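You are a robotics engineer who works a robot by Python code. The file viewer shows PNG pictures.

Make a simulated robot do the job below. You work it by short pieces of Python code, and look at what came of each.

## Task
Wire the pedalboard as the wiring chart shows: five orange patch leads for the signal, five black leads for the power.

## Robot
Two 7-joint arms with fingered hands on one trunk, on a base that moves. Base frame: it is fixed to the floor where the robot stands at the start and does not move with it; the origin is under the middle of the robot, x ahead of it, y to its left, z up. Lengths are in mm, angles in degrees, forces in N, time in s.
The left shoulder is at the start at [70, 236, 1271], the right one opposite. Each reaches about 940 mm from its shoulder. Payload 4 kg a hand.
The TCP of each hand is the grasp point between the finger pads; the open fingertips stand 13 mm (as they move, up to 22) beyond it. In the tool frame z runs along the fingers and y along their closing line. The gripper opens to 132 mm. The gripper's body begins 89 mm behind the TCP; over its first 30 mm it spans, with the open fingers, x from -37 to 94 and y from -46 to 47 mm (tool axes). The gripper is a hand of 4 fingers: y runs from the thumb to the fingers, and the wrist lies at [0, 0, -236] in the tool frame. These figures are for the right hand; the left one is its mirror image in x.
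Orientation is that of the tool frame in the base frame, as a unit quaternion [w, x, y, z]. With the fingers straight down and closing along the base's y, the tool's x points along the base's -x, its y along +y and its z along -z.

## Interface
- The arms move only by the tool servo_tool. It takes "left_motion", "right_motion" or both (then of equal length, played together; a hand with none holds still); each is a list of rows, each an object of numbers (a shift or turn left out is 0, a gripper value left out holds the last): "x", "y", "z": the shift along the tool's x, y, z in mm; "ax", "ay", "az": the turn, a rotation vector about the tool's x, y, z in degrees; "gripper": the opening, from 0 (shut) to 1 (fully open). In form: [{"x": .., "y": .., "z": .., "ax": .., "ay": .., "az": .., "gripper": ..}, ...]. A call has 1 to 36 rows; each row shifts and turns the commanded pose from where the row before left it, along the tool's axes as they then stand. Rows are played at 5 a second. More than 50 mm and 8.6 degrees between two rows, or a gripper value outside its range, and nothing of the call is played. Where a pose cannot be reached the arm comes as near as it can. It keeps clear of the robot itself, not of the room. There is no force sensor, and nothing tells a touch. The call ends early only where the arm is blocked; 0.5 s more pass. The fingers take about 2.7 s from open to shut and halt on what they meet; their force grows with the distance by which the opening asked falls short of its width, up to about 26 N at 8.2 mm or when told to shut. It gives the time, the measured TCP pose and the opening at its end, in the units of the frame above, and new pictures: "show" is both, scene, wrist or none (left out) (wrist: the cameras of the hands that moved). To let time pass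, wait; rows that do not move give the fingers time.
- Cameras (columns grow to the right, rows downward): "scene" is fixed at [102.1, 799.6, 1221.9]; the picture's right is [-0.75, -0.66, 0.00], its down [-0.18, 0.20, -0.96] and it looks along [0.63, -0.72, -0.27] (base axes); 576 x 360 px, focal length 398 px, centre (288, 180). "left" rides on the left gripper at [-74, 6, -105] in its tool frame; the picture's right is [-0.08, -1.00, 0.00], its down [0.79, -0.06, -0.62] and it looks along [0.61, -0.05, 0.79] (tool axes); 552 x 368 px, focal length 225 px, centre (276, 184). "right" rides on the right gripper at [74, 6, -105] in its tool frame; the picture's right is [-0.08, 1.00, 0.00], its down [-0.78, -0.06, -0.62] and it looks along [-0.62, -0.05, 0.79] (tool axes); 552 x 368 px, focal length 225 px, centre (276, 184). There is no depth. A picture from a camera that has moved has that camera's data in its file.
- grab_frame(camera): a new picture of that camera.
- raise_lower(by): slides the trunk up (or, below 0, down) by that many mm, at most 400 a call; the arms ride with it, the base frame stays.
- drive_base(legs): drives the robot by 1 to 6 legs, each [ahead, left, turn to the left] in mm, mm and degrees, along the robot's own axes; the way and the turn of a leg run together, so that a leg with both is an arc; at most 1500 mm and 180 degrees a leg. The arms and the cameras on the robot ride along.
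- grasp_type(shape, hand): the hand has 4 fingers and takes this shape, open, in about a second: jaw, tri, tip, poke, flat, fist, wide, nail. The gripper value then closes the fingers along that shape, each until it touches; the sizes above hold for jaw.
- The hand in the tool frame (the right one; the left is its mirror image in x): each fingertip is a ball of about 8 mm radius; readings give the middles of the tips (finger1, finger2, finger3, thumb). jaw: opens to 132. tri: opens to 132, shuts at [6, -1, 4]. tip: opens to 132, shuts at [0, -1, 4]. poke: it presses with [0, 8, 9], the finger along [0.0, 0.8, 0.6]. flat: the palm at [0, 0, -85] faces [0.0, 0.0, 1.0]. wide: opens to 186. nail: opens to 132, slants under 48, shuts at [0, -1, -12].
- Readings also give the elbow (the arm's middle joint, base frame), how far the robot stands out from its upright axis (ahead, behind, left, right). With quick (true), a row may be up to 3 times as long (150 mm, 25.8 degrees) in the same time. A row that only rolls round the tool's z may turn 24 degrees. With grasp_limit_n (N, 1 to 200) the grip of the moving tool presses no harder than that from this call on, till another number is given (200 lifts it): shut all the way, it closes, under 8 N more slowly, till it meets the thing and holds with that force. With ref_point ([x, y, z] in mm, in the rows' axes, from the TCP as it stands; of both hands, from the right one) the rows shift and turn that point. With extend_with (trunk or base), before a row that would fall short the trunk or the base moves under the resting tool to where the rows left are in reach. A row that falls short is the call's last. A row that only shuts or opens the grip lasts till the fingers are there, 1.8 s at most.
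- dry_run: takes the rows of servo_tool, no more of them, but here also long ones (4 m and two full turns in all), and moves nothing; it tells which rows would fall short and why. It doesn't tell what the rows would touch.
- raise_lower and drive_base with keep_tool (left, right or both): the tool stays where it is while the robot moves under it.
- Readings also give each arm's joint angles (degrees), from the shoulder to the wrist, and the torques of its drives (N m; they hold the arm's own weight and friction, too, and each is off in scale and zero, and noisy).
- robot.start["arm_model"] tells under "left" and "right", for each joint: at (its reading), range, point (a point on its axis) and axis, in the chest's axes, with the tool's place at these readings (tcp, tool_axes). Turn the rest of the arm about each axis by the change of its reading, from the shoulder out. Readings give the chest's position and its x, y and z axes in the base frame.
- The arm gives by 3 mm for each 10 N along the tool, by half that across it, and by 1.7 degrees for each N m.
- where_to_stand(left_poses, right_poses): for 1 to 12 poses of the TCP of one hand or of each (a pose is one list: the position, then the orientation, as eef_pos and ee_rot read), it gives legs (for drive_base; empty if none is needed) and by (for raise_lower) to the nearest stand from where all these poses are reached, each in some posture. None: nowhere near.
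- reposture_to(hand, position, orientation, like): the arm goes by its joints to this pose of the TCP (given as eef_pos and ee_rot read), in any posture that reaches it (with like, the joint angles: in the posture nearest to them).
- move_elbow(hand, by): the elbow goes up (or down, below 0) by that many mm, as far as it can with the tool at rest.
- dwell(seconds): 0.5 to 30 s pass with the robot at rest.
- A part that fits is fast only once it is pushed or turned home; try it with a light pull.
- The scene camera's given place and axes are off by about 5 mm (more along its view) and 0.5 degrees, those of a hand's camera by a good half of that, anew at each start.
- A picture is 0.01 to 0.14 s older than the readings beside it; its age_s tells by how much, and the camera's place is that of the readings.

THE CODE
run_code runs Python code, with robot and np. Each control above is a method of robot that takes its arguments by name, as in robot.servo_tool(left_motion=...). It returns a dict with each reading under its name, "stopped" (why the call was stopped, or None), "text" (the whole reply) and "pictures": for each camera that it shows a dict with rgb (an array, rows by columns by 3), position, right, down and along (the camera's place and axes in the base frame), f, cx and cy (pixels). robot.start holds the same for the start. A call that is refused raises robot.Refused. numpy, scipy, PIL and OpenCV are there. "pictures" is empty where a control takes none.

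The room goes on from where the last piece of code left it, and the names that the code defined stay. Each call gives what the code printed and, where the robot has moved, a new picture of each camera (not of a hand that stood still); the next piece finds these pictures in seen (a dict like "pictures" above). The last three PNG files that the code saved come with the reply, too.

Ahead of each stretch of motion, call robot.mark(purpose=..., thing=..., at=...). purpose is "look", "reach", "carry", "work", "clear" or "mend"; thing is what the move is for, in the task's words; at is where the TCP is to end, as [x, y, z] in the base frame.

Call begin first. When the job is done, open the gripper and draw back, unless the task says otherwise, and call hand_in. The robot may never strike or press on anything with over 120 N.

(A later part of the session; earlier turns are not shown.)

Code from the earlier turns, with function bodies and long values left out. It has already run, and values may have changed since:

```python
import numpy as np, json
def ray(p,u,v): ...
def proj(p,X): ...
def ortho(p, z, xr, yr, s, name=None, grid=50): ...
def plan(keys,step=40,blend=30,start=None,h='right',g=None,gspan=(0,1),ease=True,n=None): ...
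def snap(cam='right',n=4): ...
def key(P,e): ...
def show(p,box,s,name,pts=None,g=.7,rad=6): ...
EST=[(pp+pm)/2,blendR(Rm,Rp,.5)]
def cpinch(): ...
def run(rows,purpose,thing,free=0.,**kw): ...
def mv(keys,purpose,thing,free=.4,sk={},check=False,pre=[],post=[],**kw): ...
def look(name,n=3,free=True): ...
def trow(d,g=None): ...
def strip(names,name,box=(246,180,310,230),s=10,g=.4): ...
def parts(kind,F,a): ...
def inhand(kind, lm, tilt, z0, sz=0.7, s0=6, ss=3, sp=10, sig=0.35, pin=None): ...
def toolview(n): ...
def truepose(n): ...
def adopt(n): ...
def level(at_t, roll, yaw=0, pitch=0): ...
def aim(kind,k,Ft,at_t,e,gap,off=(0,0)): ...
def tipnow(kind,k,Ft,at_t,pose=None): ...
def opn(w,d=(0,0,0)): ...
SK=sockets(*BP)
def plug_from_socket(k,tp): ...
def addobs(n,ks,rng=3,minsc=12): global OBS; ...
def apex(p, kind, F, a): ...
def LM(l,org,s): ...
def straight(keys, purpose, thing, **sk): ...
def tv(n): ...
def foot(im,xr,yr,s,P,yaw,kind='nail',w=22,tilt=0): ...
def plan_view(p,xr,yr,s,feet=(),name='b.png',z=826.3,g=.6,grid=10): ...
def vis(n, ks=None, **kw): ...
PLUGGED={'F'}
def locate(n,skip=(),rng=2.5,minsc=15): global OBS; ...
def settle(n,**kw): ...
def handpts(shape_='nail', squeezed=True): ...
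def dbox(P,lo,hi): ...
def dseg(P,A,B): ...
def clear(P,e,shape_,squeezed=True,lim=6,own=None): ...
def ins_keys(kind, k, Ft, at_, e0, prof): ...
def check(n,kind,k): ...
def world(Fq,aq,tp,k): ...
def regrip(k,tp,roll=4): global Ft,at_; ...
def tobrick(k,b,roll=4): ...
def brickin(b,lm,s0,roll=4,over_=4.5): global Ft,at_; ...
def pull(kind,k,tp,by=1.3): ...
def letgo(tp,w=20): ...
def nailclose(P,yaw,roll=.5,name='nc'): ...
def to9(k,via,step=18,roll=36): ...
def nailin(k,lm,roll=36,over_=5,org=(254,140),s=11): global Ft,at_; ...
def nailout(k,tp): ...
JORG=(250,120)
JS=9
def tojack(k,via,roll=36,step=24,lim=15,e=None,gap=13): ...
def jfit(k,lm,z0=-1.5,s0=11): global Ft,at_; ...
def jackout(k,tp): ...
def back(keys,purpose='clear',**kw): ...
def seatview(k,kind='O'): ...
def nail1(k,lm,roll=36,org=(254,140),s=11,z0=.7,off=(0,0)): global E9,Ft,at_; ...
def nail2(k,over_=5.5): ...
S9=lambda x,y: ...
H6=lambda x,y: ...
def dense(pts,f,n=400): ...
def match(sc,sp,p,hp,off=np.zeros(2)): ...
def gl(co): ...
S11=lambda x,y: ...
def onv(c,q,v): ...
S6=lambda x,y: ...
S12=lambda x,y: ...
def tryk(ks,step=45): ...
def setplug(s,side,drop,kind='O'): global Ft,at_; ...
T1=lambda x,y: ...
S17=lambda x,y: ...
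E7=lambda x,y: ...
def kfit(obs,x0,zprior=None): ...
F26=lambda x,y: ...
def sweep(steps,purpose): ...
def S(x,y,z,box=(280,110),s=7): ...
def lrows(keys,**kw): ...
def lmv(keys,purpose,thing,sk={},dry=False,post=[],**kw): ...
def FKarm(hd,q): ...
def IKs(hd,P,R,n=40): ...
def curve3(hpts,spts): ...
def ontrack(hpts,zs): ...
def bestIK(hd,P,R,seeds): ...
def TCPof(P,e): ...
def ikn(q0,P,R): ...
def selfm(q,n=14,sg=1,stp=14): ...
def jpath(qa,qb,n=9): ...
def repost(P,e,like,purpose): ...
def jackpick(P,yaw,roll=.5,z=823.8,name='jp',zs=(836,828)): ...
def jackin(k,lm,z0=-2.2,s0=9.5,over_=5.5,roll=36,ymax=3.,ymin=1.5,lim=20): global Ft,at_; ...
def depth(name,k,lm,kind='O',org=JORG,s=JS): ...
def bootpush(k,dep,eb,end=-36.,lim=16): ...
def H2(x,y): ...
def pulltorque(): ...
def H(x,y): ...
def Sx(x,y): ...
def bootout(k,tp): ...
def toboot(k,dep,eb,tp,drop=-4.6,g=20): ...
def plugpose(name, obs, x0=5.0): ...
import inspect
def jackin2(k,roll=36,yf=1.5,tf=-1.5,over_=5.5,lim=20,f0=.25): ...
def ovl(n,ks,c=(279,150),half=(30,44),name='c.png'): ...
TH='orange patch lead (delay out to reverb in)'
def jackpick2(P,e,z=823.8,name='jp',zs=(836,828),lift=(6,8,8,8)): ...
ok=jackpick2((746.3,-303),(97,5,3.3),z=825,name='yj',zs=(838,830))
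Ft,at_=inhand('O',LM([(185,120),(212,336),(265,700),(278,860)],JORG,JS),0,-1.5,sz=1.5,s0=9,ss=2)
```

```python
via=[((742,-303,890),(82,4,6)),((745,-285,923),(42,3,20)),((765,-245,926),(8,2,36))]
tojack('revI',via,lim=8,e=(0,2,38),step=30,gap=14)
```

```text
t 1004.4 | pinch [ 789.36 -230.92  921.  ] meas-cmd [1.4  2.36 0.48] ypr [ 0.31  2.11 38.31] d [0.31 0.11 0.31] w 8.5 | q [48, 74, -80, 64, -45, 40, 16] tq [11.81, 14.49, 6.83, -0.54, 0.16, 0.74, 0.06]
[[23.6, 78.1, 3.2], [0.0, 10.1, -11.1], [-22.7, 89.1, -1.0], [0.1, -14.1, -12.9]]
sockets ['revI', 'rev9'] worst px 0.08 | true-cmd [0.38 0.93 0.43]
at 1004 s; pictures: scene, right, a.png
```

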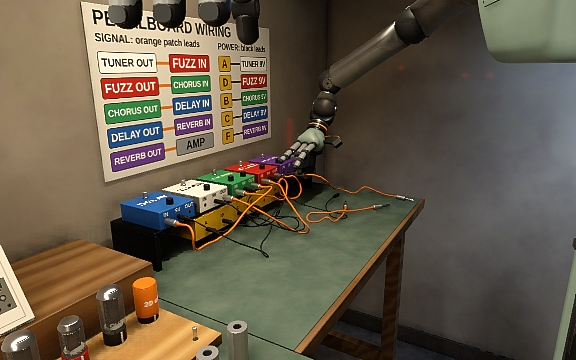

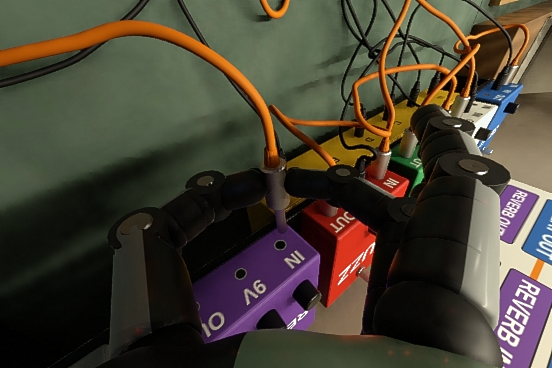

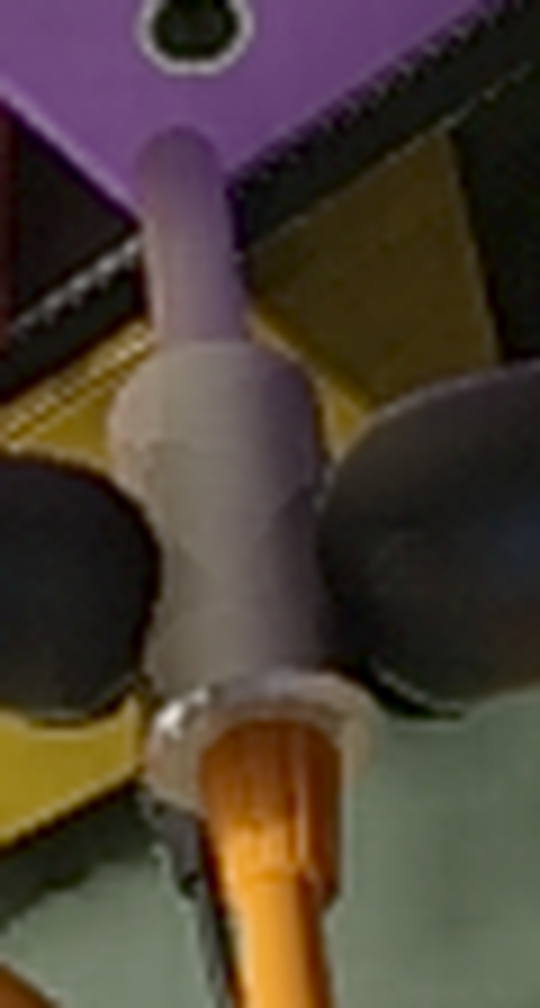

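```python
Ft,at_=inhand('O',LM([(178,127),(208,341),(268,720),(281,876)],JORG,JS),0,-1.0,sz=.8,s0=11,ss=3)
print(level(at_,38),tipnow('O','revI',Ft,at_))
tp=jackin2('revI',roll=38,yf=1.2,tf=2.5,f0=.2,lim=16)
```

```text
s,side,drop,pitch,yaw [12.09  0.71 -1.23 -3.03  1.86] sd [0.63 0.12 0.71 0.52 0.24] res [-0.2 -0.2  0.5  0.3 -0.6 -0.2  0.3  0. ]
(np.float64(-2.3577958742601126), np.float64(1.577139601504597), 38) [-14.22   1.96   1.45]
clear: {'thumb/rev': 3.7}
t 1006.4 | pinch [ 817.44 -233.22  919.91] meas-cmd [-1.84 -1.38 -0.03] ypr [-1.    1.88 38.16] d [-0.25 -0.11  0.16] w 8.6 | q [52, 68, -83, 54, -49, 42, 13] tq [14.38, 12.64, 7.6, -1.04, 1.06, 0.62, -0.01]
sockets ['E', 'rev9'] worst px 0.08 | true-cmd [-0.75 -1.06  0.42]
mid [15.24 -0.2   0.57]
t 1007.9 | pinch [ 833.04 -234.06  919.16] meas-cmd [-5.5  -2.27 -0.83] ypr [ 0.79  2.57 37.64] d [-0.41  0.07 -0.36] w 7.0 | q [57, 63, -88, 45, -52, 46, 9] tq [18.05, 11.85, 8.22, -3.98, 2.89, -0.43, 0.03]
sockets ['E'] worst px 0.07 | true-cmd [-4.77 -1.3   0.22]
tip-socket [30.44  0.58  0.75]
at 1008 s; pictures: scene, right, a.png
```

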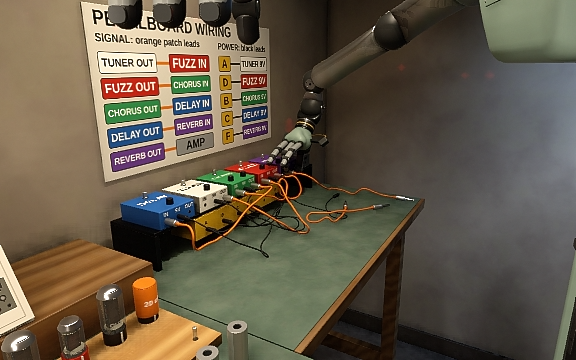

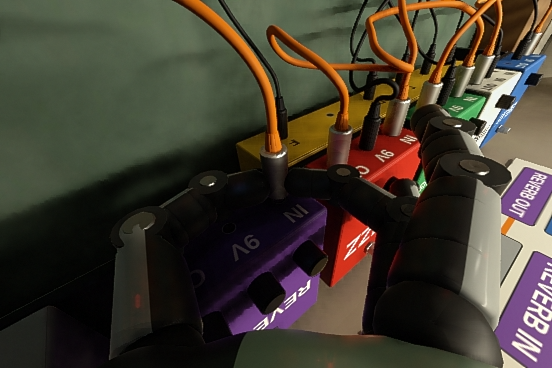

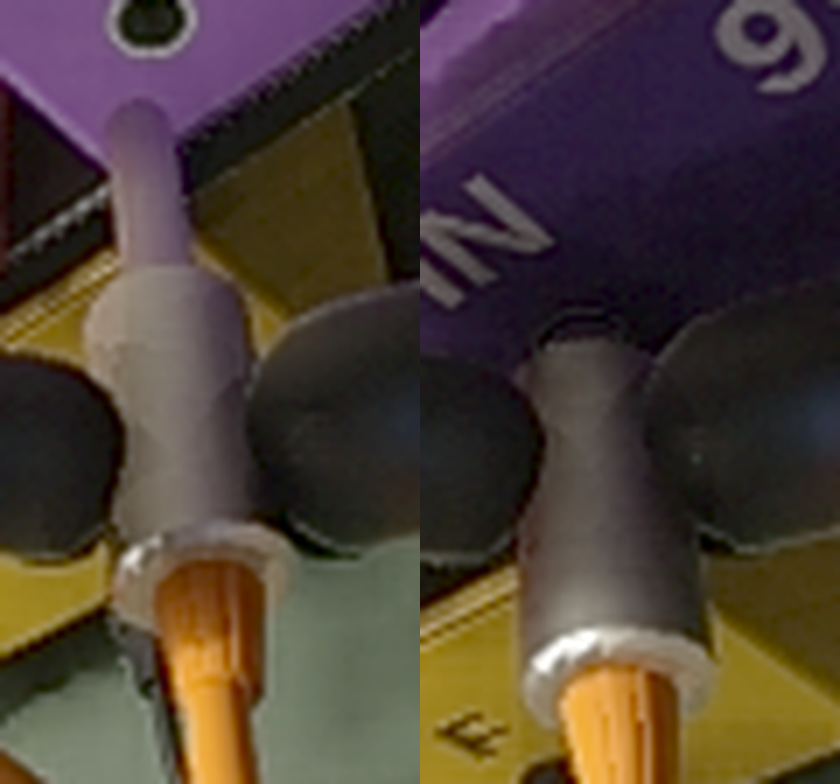

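```python
gap=depth('revI_in','revI',[None,(168,340),(200,665),None],s=7)
dep=29.8-gap;eb=(1,1,37)
print(toboot('revI',dep,eb,tp))
```

```text
gap [6.9] res [ 0.2  0.5 -0.9 -0.3]
t 1009.8 | pinch [ 832.3  -236.58  920.65] meas-cmd [-1.9  -3.61  0.47] ypr [ 0.94  3.   37.71] d [-0.26  0.5  -0.29] w 20.7 | q [56, 64, -87, 47, -52, 45, 9] tq [13.42, 11.36, 5.77, -1.11, 0.2, 0.81, 0.04]
t 1011.3 | pinch [ 805.9  -232.15  916.52] meas-cmd [ 0.32 -3.09 -0.77] ypr [ 1.    1.12 37.07] d [0.   0.12 0.07] w 20.7 | q [55, 69, -88, 57, -48, 42, 14] tq [12.6, 11.65, 6.19, -0.76, 0.22, 0.78, -0.02]
sockets ['E', 'rev9'] worst px 0.08 | true-cmd [-0.09 -1.81 -0.48]
off [-0.15 -2.53 -0.51]
True
at 1011 s; pictures: scene, right, b.png
```

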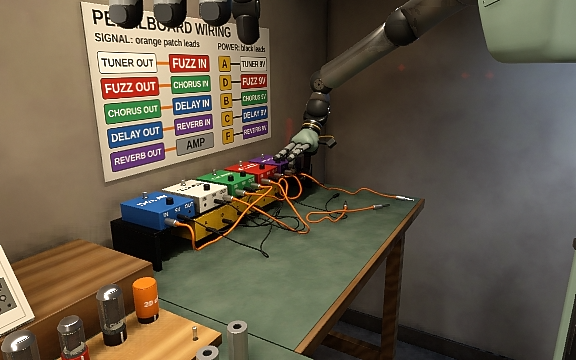

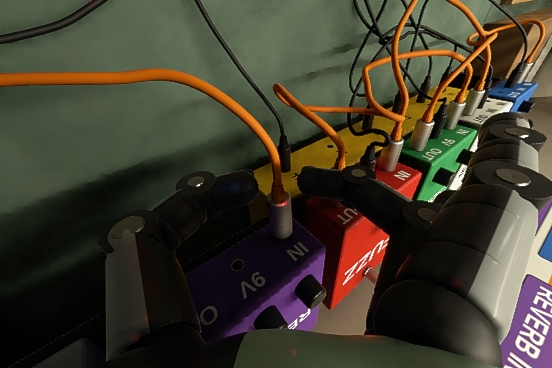

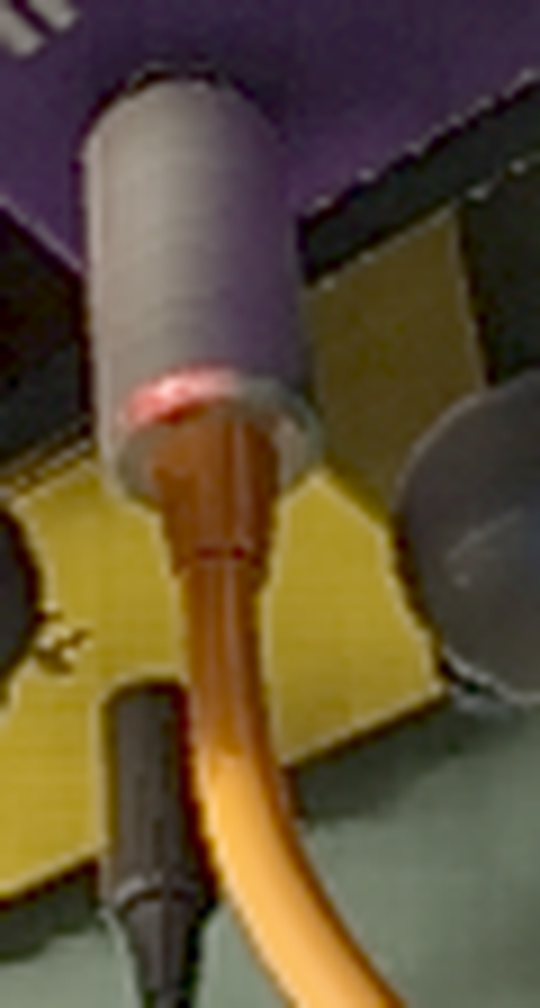

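```python
x=plugpose('revI_b',[('O','revI',LM([None,(178,81),(210,406),(221,551)],JORG,JS),True)],x0=6.)
EST[0]=EST[0]+x[:3]*.6
print(cpinch(),aim('O','revI',Ft,at_,eb,-dep))
tp=bootpush('revI',dep,eb,end=-37.5)
```

```text
offset,gap [-0.    1.21 -1.11  7.83] sd [1.5  0.55 0.78 1.77] res [ 0.9  0.1 -0.3  0.5 -0.5 -0.5]
[ 805.44 -230.86  916.12] [ 805.6  -229.05  917.3 ]
t 1011.8 | pinch [ 805.9  -230.01  917.62] meas-cmd [ 0.33 -0.95  0.33] ypr [ 0.73  1.03 37.08] d [-0.27  0.03  0.08] w 20.7 | q [55, 70, -88, 58, -48, 42, 14] tq [11.81, 12.7, 6.66, -0.66, 0.25, 0.7, 0.09]
t 1013.7 | pinch [ 805.83 -229.98  917.43] meas-cmd [ 0.23 -0.93  0.13] ypr [ 0.94  0.96 36.93] d [-0.06 -0.04 -0.07] w 1.9 | q [55, 70, -88, 58, -48, 42, 14] tq [12.57, 11.45, 6.92, -0.62, 0.41, 0.81, 0.05]
t 1015.2 | pinch [ 813.05 -230.53  918.17] meas-cmd [-7.19 -1.52  0.83] ypr [ 0.59  0.69 36.6 ] d [-0.41 -0.31 -0.4 ] w 0.6 | q [57, 67, -90, 54, -50, 43, 13] tq [19.27, 11.35, 11.16, -3.38, 3.78, -0.3, -0.02]
sockets ['E', 'rev9'] worst px 0.04 | true-cmd [-7.33 -1.11  0.62]
tip-socket [30.19 -1.29  0.39]
[[22.8, 78.0, 3.9], [-0.4, 6.9, -11.0], [-23.2, 77.3, 2.6], [0.2, -11.5, -13.0]]
at 1015 s; pictures: scene, right, a.png
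```

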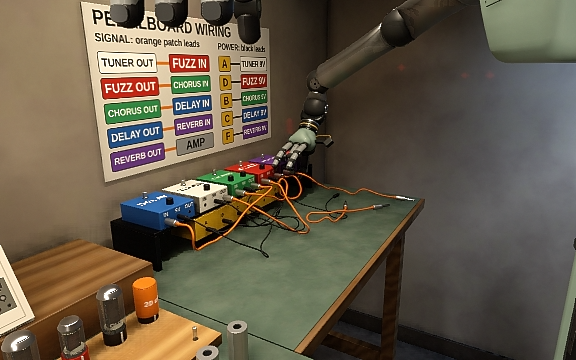

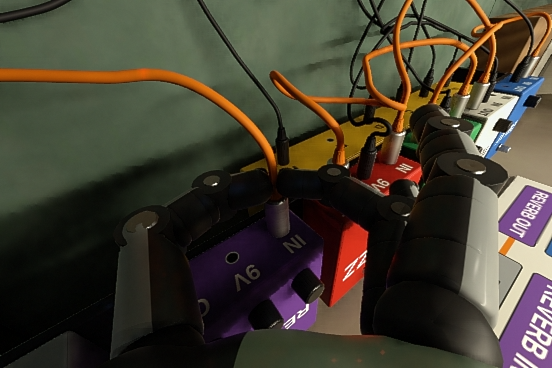

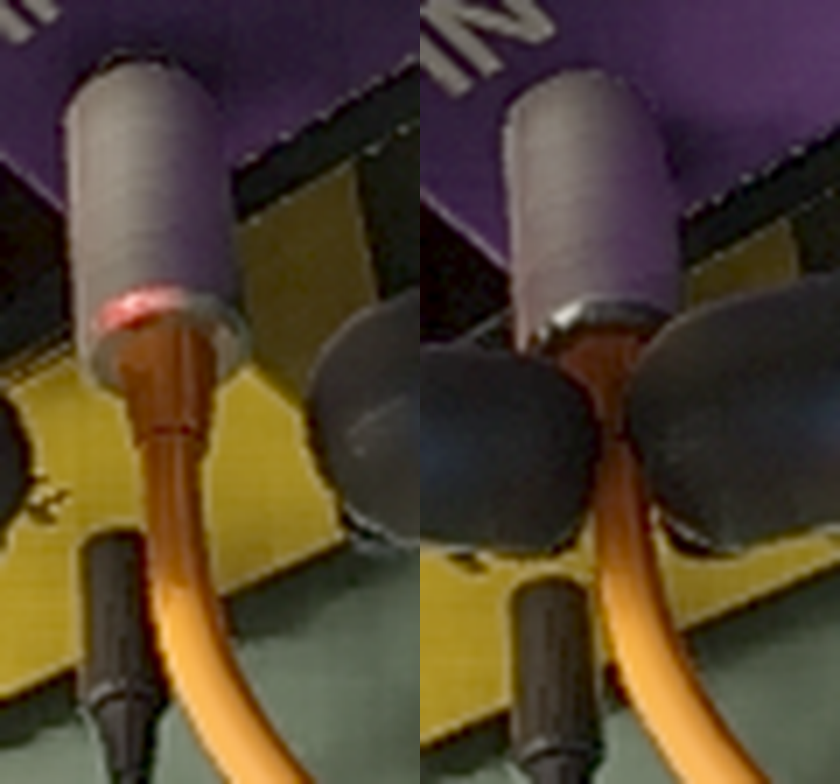

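```python
gap=depth('revI_in','revI',[None,(160,70),(180,332),None],s=7)
if gap<.9:
    bootout('revI',tp);PLUGGED.add('revI')
```

```text
gap [-0.2] res [ 0.1  0.7  0.2 -0.5]
t 1015.7 | pinch [ 812.07 -230.85  919.57] meas-cmd [ 0.36 -1.07  1.79] ypr [ 0.9   0.92 36.57] d [-0.1  -0.08 -0.43] w 0.2 | q [56, 68, -88, 56, -49, 42, 13] tq [15.56, 13.09, 9.25, -2.11, 1.76, 0.41, 0.04]
sockets ['E', 'rev9'] worst px 0.07 | true-cmd [ 0.19 -0.51  1.39]
tip-socket [29.15 -1.39  1.83]
t 1016.7 | pinch [ 812.48 -232.27  922.26] meas-cmd [ 0.63 -2.02  3.24] ypr [ 1.01  1.21 36.7 ] d [ 0.01  0.21 -0.3 ] w 22.0 | q [56, 68, -89, 56, -49, 42, 13] tq [12.93, 12.21, 6.16, -1.15, 0.09, 0.79, 0.02]
sockets ['E', 'rev9'] worst px 0.11 | true-cmd [ 0.78 -1.59  2.67]
box (253, 142, 305, 230) s 8
at 1017 s; pictures: scene, right, c.png, a.png
```

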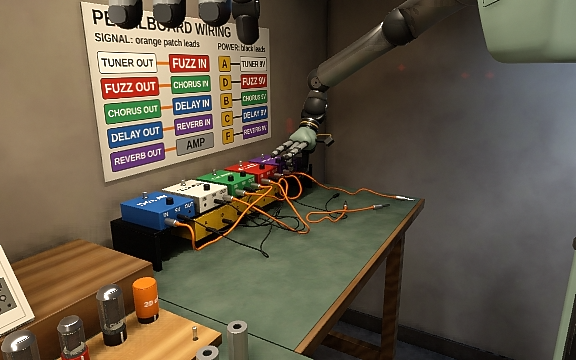

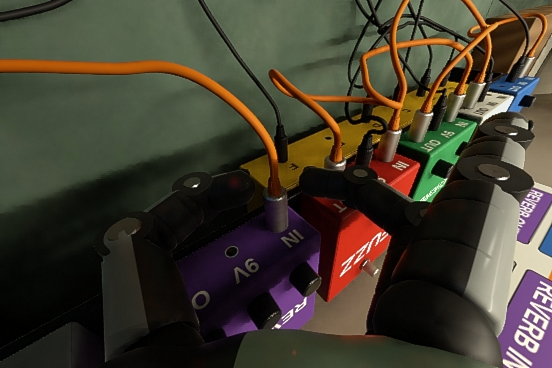

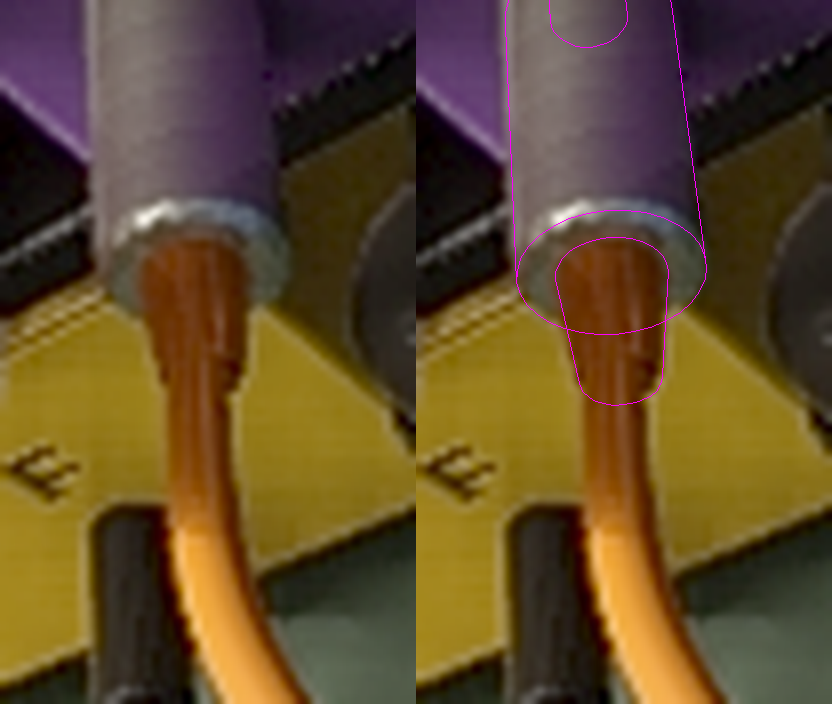

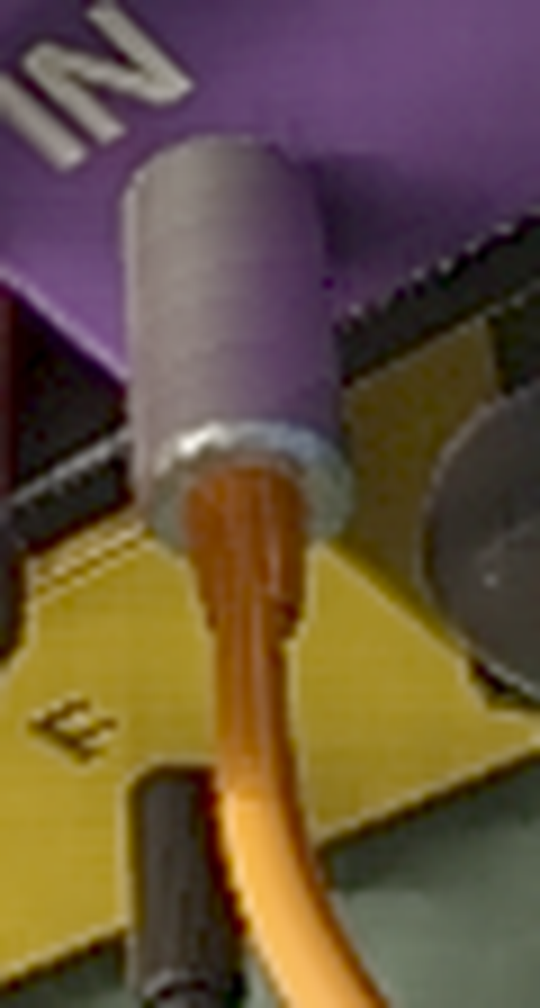

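```python
ps=snap('scene',4);show(ps,(290,160,430,230),8,'a.png')
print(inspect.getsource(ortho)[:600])
plan_view(ps,(470,850),(-520,-120),2.4,name='b.png',z=827,grid=20)
```

```text
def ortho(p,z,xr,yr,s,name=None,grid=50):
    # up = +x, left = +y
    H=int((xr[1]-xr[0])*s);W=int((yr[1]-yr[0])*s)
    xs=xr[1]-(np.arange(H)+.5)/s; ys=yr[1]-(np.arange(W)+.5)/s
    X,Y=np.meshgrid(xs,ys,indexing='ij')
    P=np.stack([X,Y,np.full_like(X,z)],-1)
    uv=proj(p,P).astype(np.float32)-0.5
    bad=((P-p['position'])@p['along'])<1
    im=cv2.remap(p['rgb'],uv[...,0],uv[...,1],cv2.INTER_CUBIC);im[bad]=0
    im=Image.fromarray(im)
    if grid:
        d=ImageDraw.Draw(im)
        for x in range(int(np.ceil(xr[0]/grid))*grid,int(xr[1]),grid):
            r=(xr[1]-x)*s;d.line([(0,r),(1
at 1017 s; pictures: a.png, b.png
```

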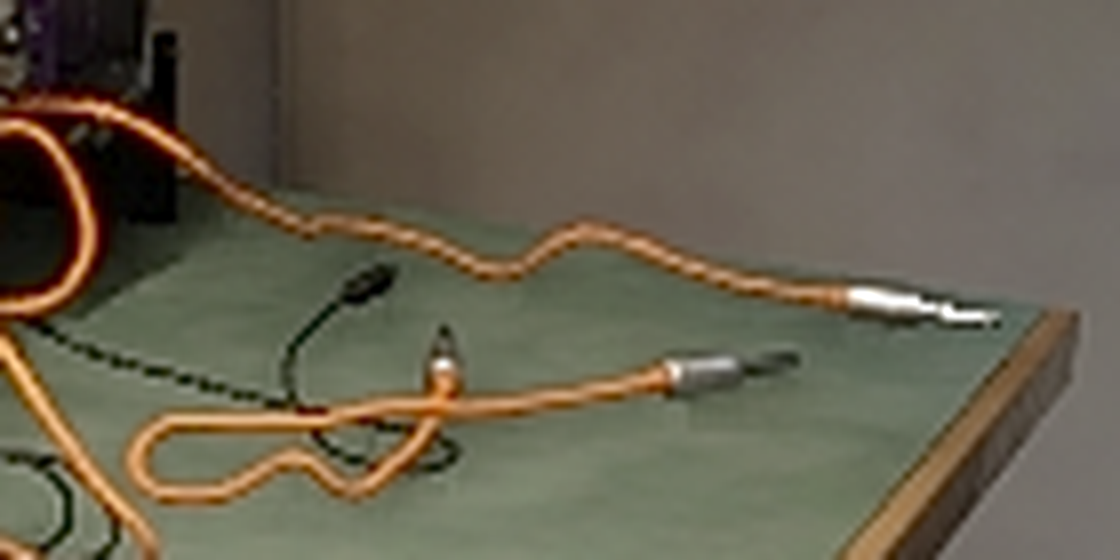

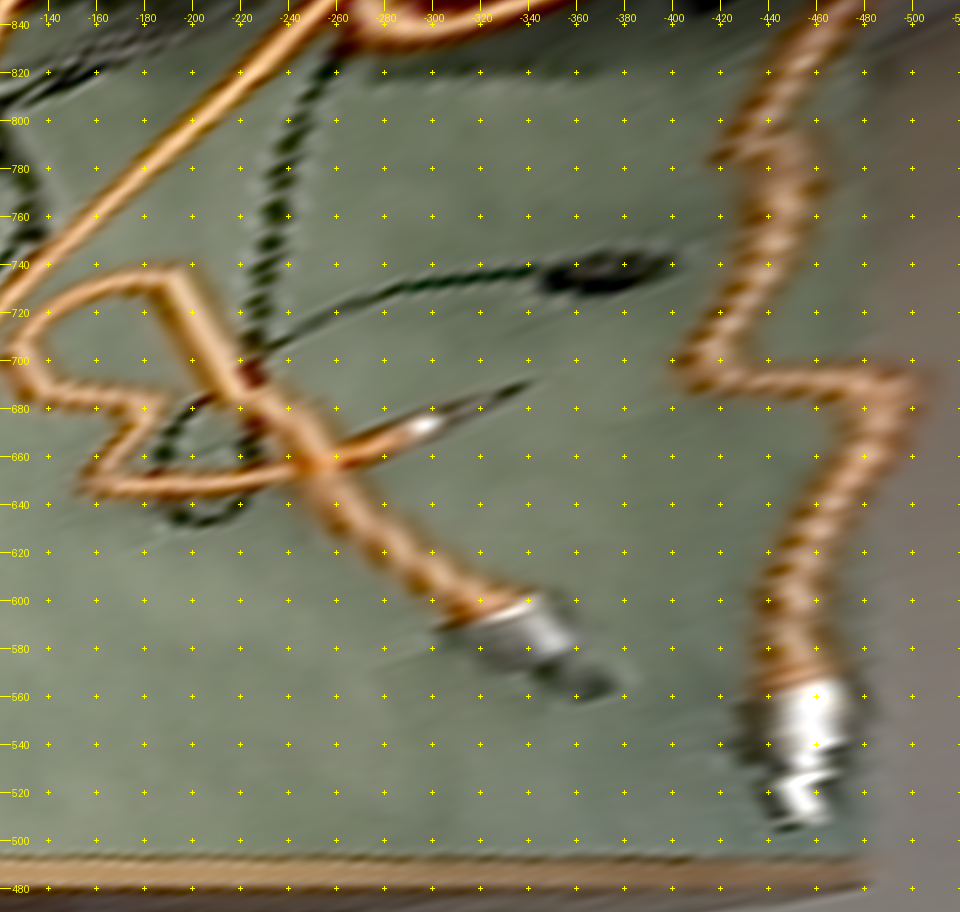

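```python
up=-EST[1][:,2]
ks=[((775,-290,985),(15,2,18)),((665,-375,985),(90,3,3)),((562,-436,925),(165,4,1)),((556,-440,880),(177,5,2))]
r=run([trow(up*16),trow(up*18+[-3,0,0])],'clear',TH,free=0)
r=mv(ks,'reach',TH,check=True,step=42)
if r is not None:
    look('x0',3)
    plan_view(tv('x0'),(480,650),(-530,-340),5,name='b.png',z=828)
```

```text
t 1017.7 | pinch [ 807.88 -250.72  947.47] meas-cmd [-0.75 -0.02  1.29] ypr [ 0.99  1.19 36.55] d [-0.01  0.19 -0.45] w 23.1 | q [59, 72, -89, 58, -53, 43, 11] tq [12.86, 11.06, 6.67, -1.04, 0.1, 0.82, 0.0]
t 1024.3 | pinch [ 557.   -439.86  882.22] meas-cmd [0.99 0.09 2.23] ypr [176.68   4.99   2.42] d [-0.32 -0.01  0.42] w 22.9 | q [51, 98, -107, 96, -40, 0, -159] tq [2.62, 14.13, 4.99, -0.87, -0.23, -0.04, 0.12]
at 1024 s; pictures: scene, right, b.png
```

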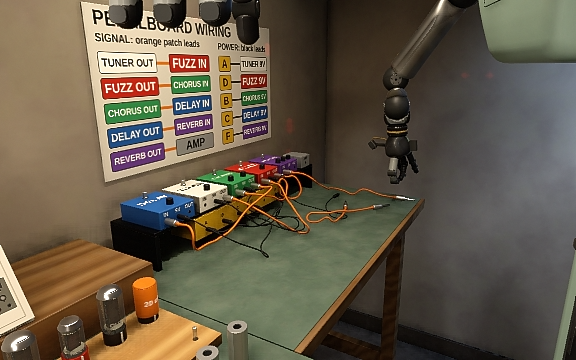

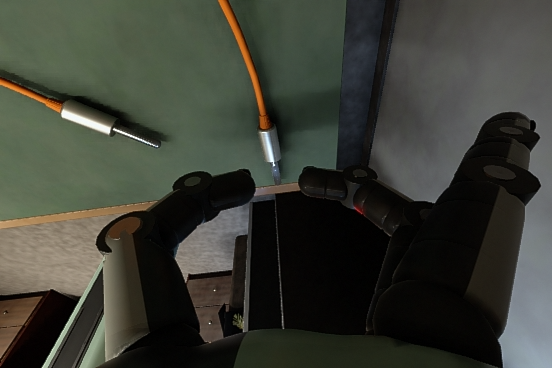

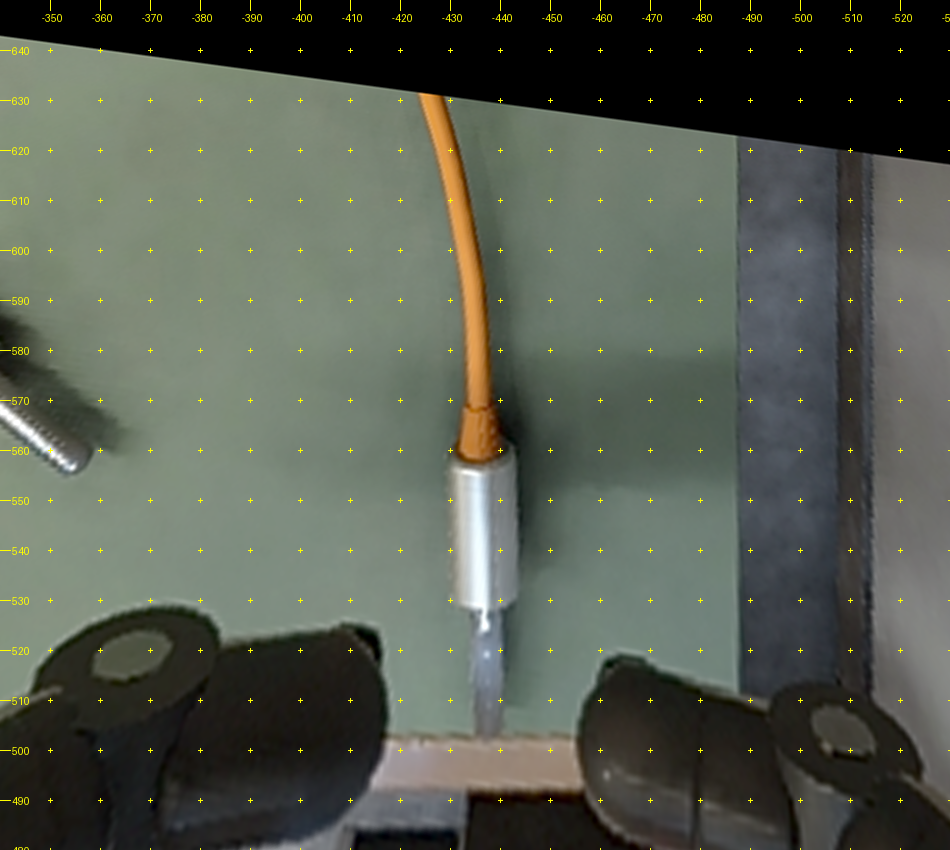

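```python
print([ (j['range']) for j in robot.start['arm_model']['right']['joints']] if 'joints' in robot.start['arm_model']['right'] else robot.start['arm_model']['right'])
YB=SK['revI']-[36.7,0,0]
def tryl(ks,n=34):
    rows,_,_=plan([key(*k) for k in ks],start=tuple(EST),n=n,ease=False);t=robot.dry_run(right_motion=rows)['text'];print(t[:700])
kx=[((556,-430,900),(172,8,1)),((572,-340,1020),(132,18,2)),((570,-175,1135),(98,32,3)),((595,-25,1160),(82,36,5)),((690,85,1125),(60,28,12)),((755,140,1025),(27,12,26)),((772,156,960),(8,4,36))]
print([round(np.linalg.norm(np.array(P)-YB)) for P,e in kx])
tryl(kx)
```

```text
{'at': [-7.8, 137.93, 11.85, 105.91, -73.59, 45.05, 31.46], 'range': [[-66.0, 170.0], [-23.0, 147.0], [-147.0, 147.0], [2.0, 144.0], [-84.0, 84.0], [-115.0, 115.0], [-172.0, 172.0]], 'point': [[66.9, -162.1, 0.5], [66.9, -235.3, 0.5], [77.2, -305.1, 77.2], [132.3, -463.2, 256.3], [402.5, -389.6, 223.6], [431.7, -437.0, 168.2], [431.9, -437.0, 113.2]], 'axis': [[0.0, -1.0, 0.0001], [-0.9911, 0.0, 0.1333], [0.099, -0.6699, 0.7358], [-0.116, 0.7267, 0.6771], [0.3661, -0.6025, 0.7092], [0.8529, 0.522, 0.0031], [0.0038, -0.0002, -1.0]], 'slides': [False, False, False, False, False, False, False], 'tcp': [432.6, -437.1, -68.1], 'tool_axes': [[-1.0, 0.0, -0.0038], [0.0, 1.0, -0.0002], [0.0038, -0.0002, -1.0]]}
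[324, 281, 327, 383, 396, 390, 392]
every row is in reach
right fingertips at the last pose, as now bent (base frame): [[677.0, 370.0, 1024.0], [721.0, 313.0, 975.0], [721.0, 383.0, 1026.0], [732.0, 281.0, 953.0]]
at 1024 s; pictures: scene
```

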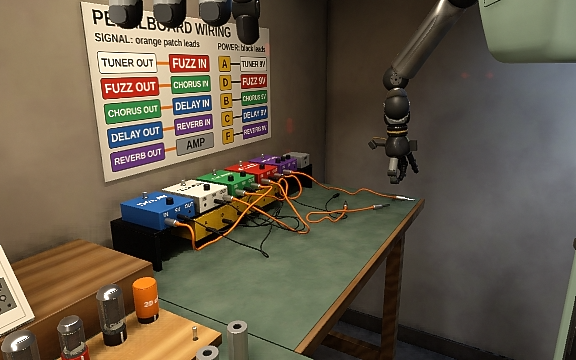

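```python
r=mv([((550.6,-436.5,850),(181,5,1.5))],'reach',TH,check=True,step=22)
look('x1',3)
plan_view(tv('x1'),(490,610),(-500,-380),7,[((550.6,-436.5),181,'nail',22)],name='b.png',z=828)
```

```text
t 1025.6 | pinch [ 549.21 -439.05  850.64] meas-cmd [-1.37 -2.55  0.64] ypr [-178.88    4.88    1.44] d [ 0.12 -0.12 -0.06] w 22.9 | q [48, 95, -110, 93, -33, 1, -162] tq [3.02, 15.37, 3.96, -0.64, -0.16, -0.04, 0.03]
at 1026 s; pictures: scene, right, b.png
```

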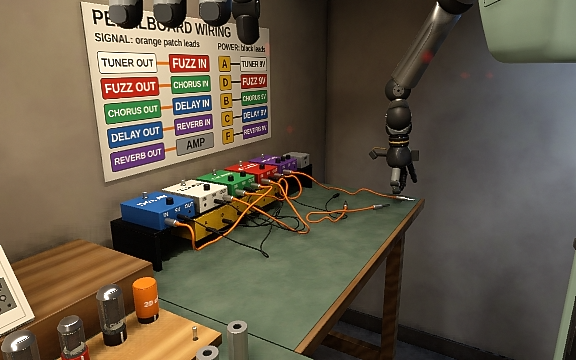

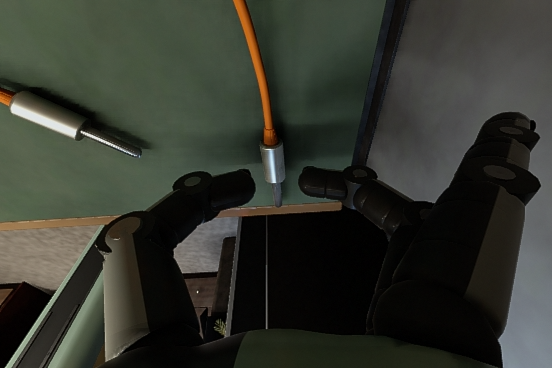

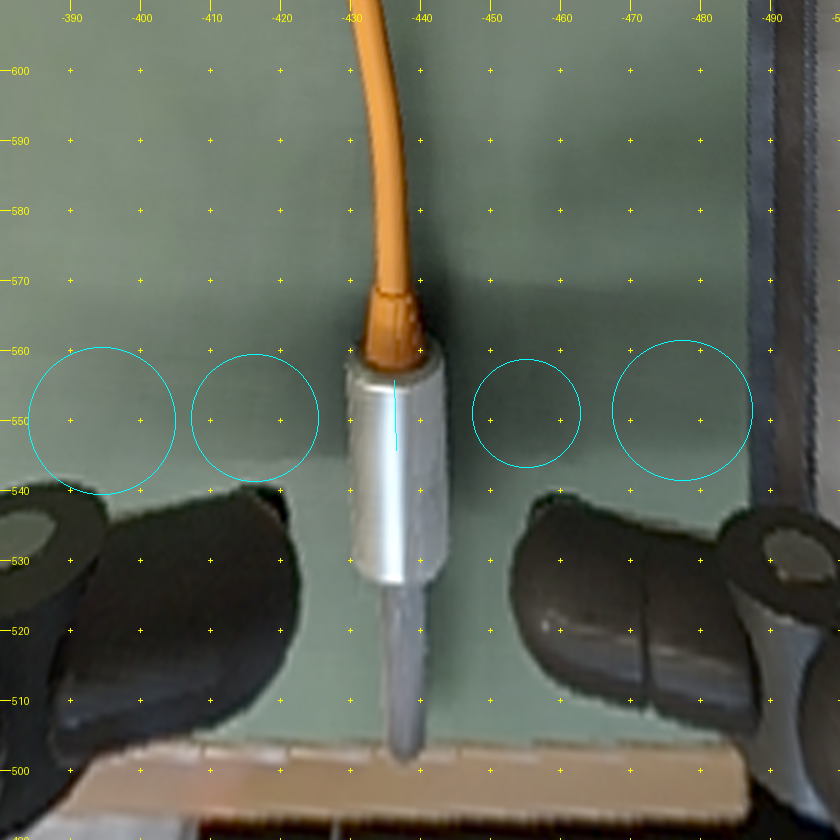

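```python
ok=jackpick2((550.6,-436.6),(181,5,.8),z=823.6,name='xj');print(ok)
```

```text
t 1026.7 | pinch [ 551.71 -435.22  824.25] meas-cmd [1.12 1.36 0.66] ypr [-179.01    4.94    0.98] d [-0.01 -0.06  0.18] w 23.4 | q [46, 90, -111, 88, -29, 2, -161] tq [3.0, 14.07, 2.52, 0.14, -0.55, 0.09, 0.0]
t 1027.6 | pinch [ 551.26 -434.93  824.75] meas-cmd [0.67 1.65 1.16] ypr [-179.01    4.94    0.98] d [-0.01 -0.06  0.18] w 11.9 | q [46, 90, -111, 88, -30, 2, -161] tq [2.86, 13.82, 2.37, -0.78, -0.05, -0.09, 0.09]
t 1028.9 | pinch [ 552.01 -436.91  853.95] meas-cmd [ 1.41 -0.33  0.36] ypr [-179.01    5.06    0.97] d [-0.01  0.06  0.17] w 8.9 | q [47, 95, -108, 93, -34, 2, -162] tq [3.7, 15.28, 4.45, -0.54, -0.3, 0.03, 0.02]
[[23.5, 91.6, -2.3], [0.1, 10.9, -11.7], [-23.4, 91.7, -3.0], [0.3, -14.8, -12.7]]
True
at 1029 s; pictures: scene, right, a.png
```

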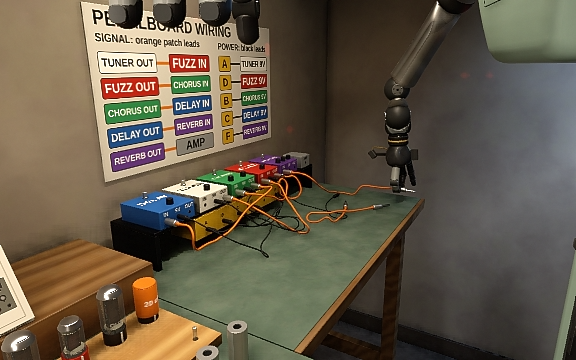

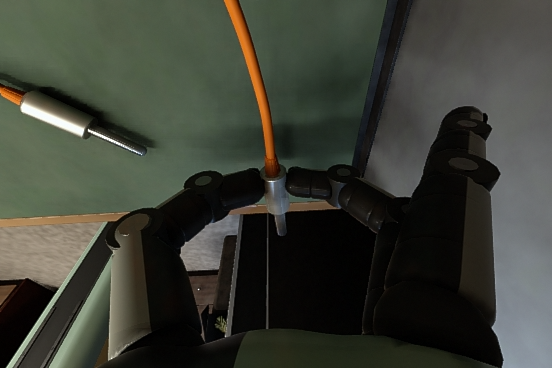

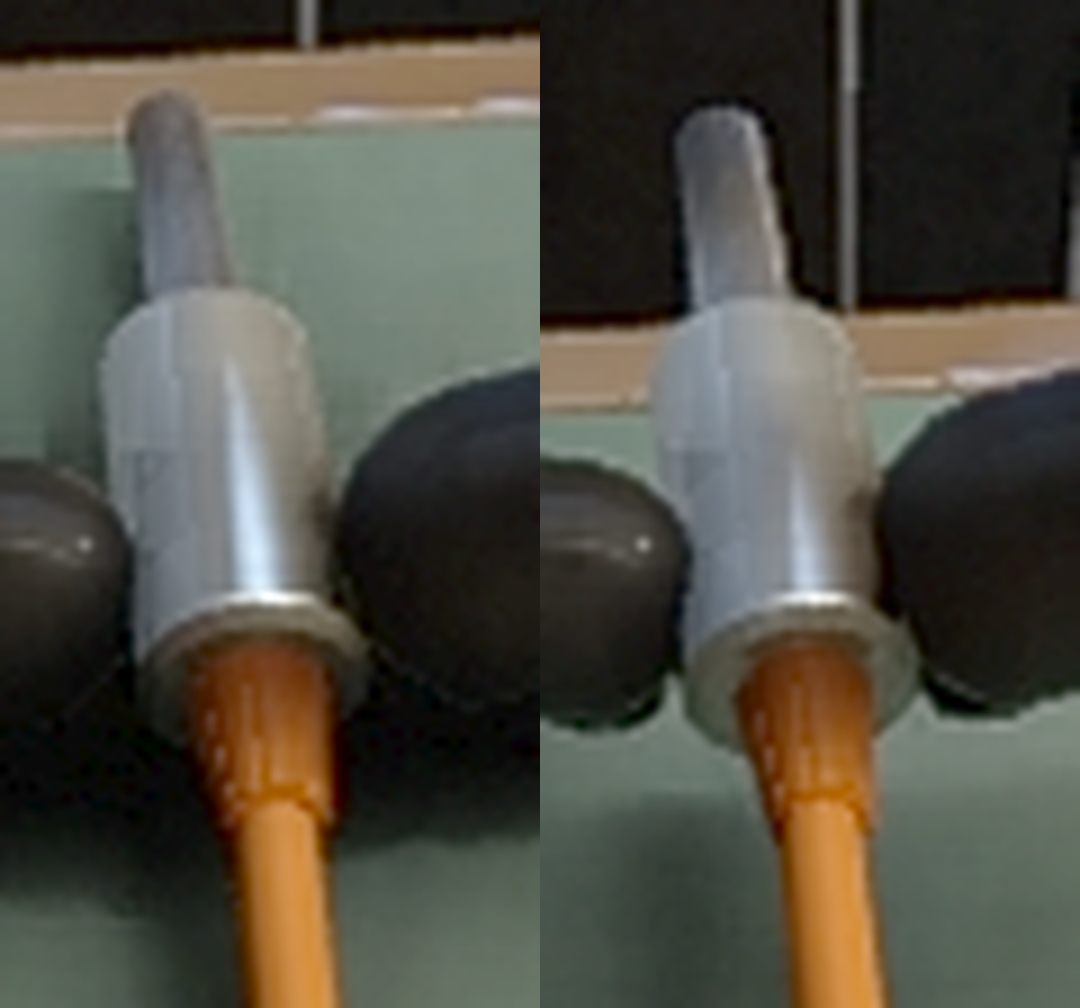

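```python
Ft,at_=inhand('O',LM([(180,106),(217,297),(262,633),(278,795)],JORG,JS),0,-2.5,sz=1,s0=8,ss=2)
kx=[((556,-430,900),(172,8,1)),((572,-340,1020),(132,18,2)),((568,-180,1140),(98,32,3)),((572,-95,1170),(88,36,4))]
print([round(np.linalg.norm(np.array(P)-YB)) for P,e in kx])
r=mv(kx,'carry',TH,check=True,step=34,sk=dict(grasp_limit_n=10))
if r is not None:
    p=look('x2',3);show(p,(250,120,310,232),JS,'b.png',g=.6)
    ps=snap('scene',4);show(ps,(200,40,470,260),4,'a.png')
```

```text
s,side,drop,pitch,yaw [ 8.67  0.35 -2.8  -6.05  1.39] sd [0.82 0.13 0.8  0.52 0.24] res [ 0.2 -0.  -0.2 -0.2 -0.2  0.9  0.2 -0.7]
[324, 281, 331, 371]
t 1033.2 | pinch [ 572.22  -92.91 1168.32] meas-cmd [ 0.23  2.1  -1.67] ypr [87.9  36.1   4.02] d [-0.1   0.1   0.02] w 8.0 | q [78, 110, -80, 141, -57, 24, -28] tq [2.4, 4.16, 6.94, -0.46, 1.1, 0.56, 0.03]
at 1033 s; pictures: scene, right, b.png, a.png
```

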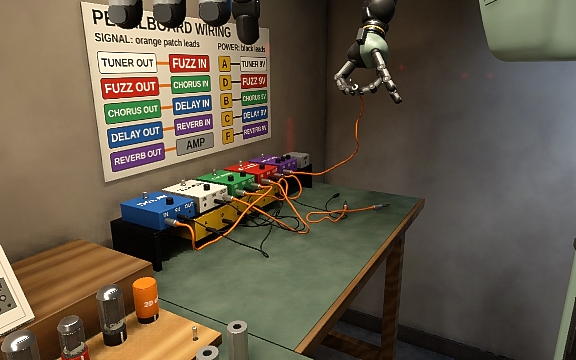

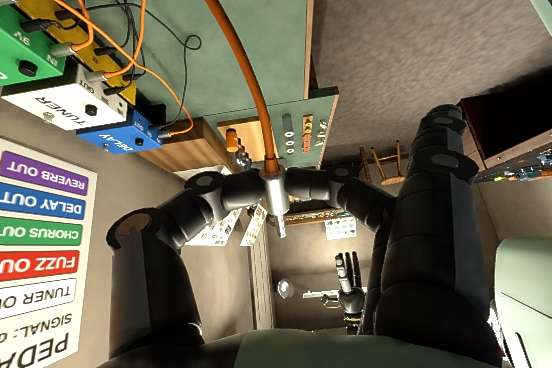

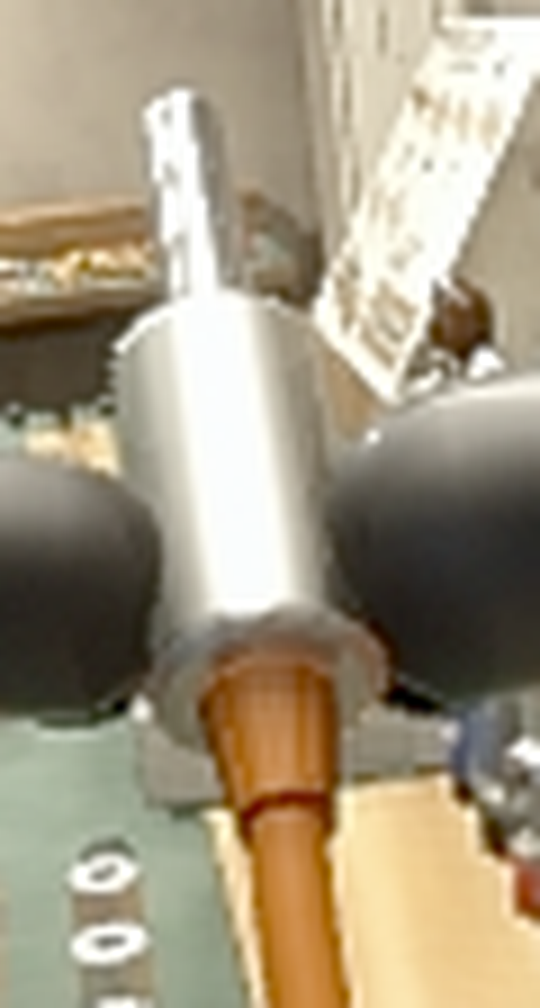

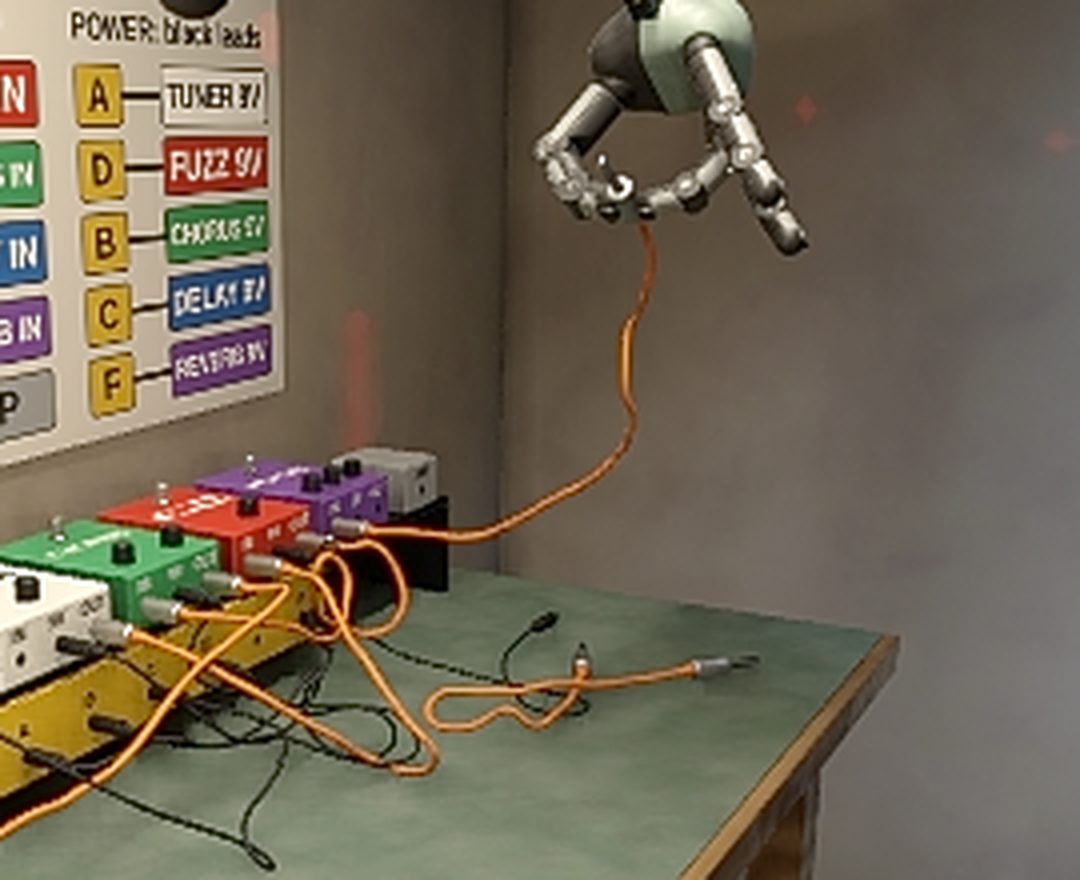

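```python
pts=np.array([(380,531),(420,535),(470,540),(520,521),(570,490),(612,460),(631,420),(625,380),(626,335),(643,295),(652,260),(645,228)])/4+[200,40]
XB=cpinch()+EST[1]@(at_*-18)
print(XB,proj(ps,XB),proj(ps,YB),pts[0],pts[-1])
for A0 in (YB,YB+[-25,-8,0]):
    d=XB-A0;nrm=np.array([-d[1],d[0],0]);nrm/=np.linalg.norm(nrm);Q=[]
    for q in pts:
        o,dd=ray(ps,*q);Q.append(o+dd*((A0-o)@nrm)/(dd@nrm))
    Q=np.array([YB]+Q[1:-1]+[XB]);print(np.round(Q).tolist());print(np.linalg.norm(np.diff(Q,axis=0),axis=1).sum())
```

```text
[ 571.49 -108.94 1160.19] [361.1   97.11] [294.56 173.92] [295.   172.75] [361.25  97.  ]
[[812.0, -232.0, 921.0], [764.0, -208.0, 934.0], [711.0, -181.0, 943.0], [664.0, -156.0, 968.0], [621.0, -134.0, 998.0], [588.0, -117.0, 1024.0], [575.0, -111.0, 1050.0], [581.0, -114.0, 1073.0], [581.0, -114.0, 1099.0], [570.0, -108.0, 1123.0], [565.0, -106.0, 1143.0], [571.0, -109.0, 1160.0]]
422.486178429263
[[812.0, -232.0, 921.0], [778.0, -235.0, 926.0], [720.0, -200.0, 938.0], [669.0, -168.0, 965.0], [623.0, -141.0, 996.0], [589.0, -119.0, 1023.0], [575.0, -111.0, 1050.0], [581.0, -115.0, 1073.0], [582.0, -115.0, 1099.0], [570.0, -108.0, 1123.0], [565.0, -105.0, 1143.0], [571.0, -109.0, 1160.0]]
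428.4578784949949
at 1033 s; pictures: none, as the robot has not moved
```

```python
Ft,at_=inhand('O',LM([(177,90),(217,293),(268,640),(285,800)],JORG,JS),0,-2.5,sz=1,s0=8.7,ss=2)
print(level(at_,36))
via=[((610,-5,1178),(78,36,6)),((700,92,1135),(58,28,13)),((758,142,1045),(28,14,26)),((774,158,968),(8,5,36))]
print([round(np.linalg.norm(np.array(P)-YB)) for P,e in via])
clear(SK['dlyO']+[-19,-1,-2],(1.5,3,36),'nail',own='dlyO',lim=7)
tojack('dlyO',via,lim=11,e=(0,3,36),step=30,gap=15)
ps=snap('scene',4);show(ps,(130,140,340,270),5,'b.png')
```

```text
s,side,drop,pitch,yaw [ 8.47  0.11 -2.66 -4.25  1.95] sd [0.78 0.13 0.81 0.53 0.24] res [ 0.2  0.1 -0.2 -0.2 -0.2  0.6  0.2 -0.4]
(np.float64(-2.4037132568826163), np.float64(2.83478665078505), 36)
[398, 404, 398, 395]
clear: {'thumb/plug tun9': -0.1, 'wingF/dly': 3.4, 'palm/knob83': 6.2, 'thumb/tun': 6.8}
t 1039.0 | pinch [782.38 163.24 918.7 ] meas-cmd [-3.02 -2.72 -0.32] ypr [ 0.22  2.94 36.13] d [ 0.22 -0.06  0.13] w 7.8 | q [57, 44, -83, 81, -40, 0, 49] tq [18.08, 4.2, 8.91, 2.98, 1.29, 0.51, 0.04]
[[22.7, 84.0, 2.9], [0.4, 10.5, -10.9], [-22.4, 83.6, 2.0], [0.3, -14.8, -12.7]]
sockets ['dlyO', 'tunI'] worst px 0.11 | true-cmd [-0.13 -0.67 -0.43]
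at 1039 s; pictures: scene, right, a.png, b.png
```

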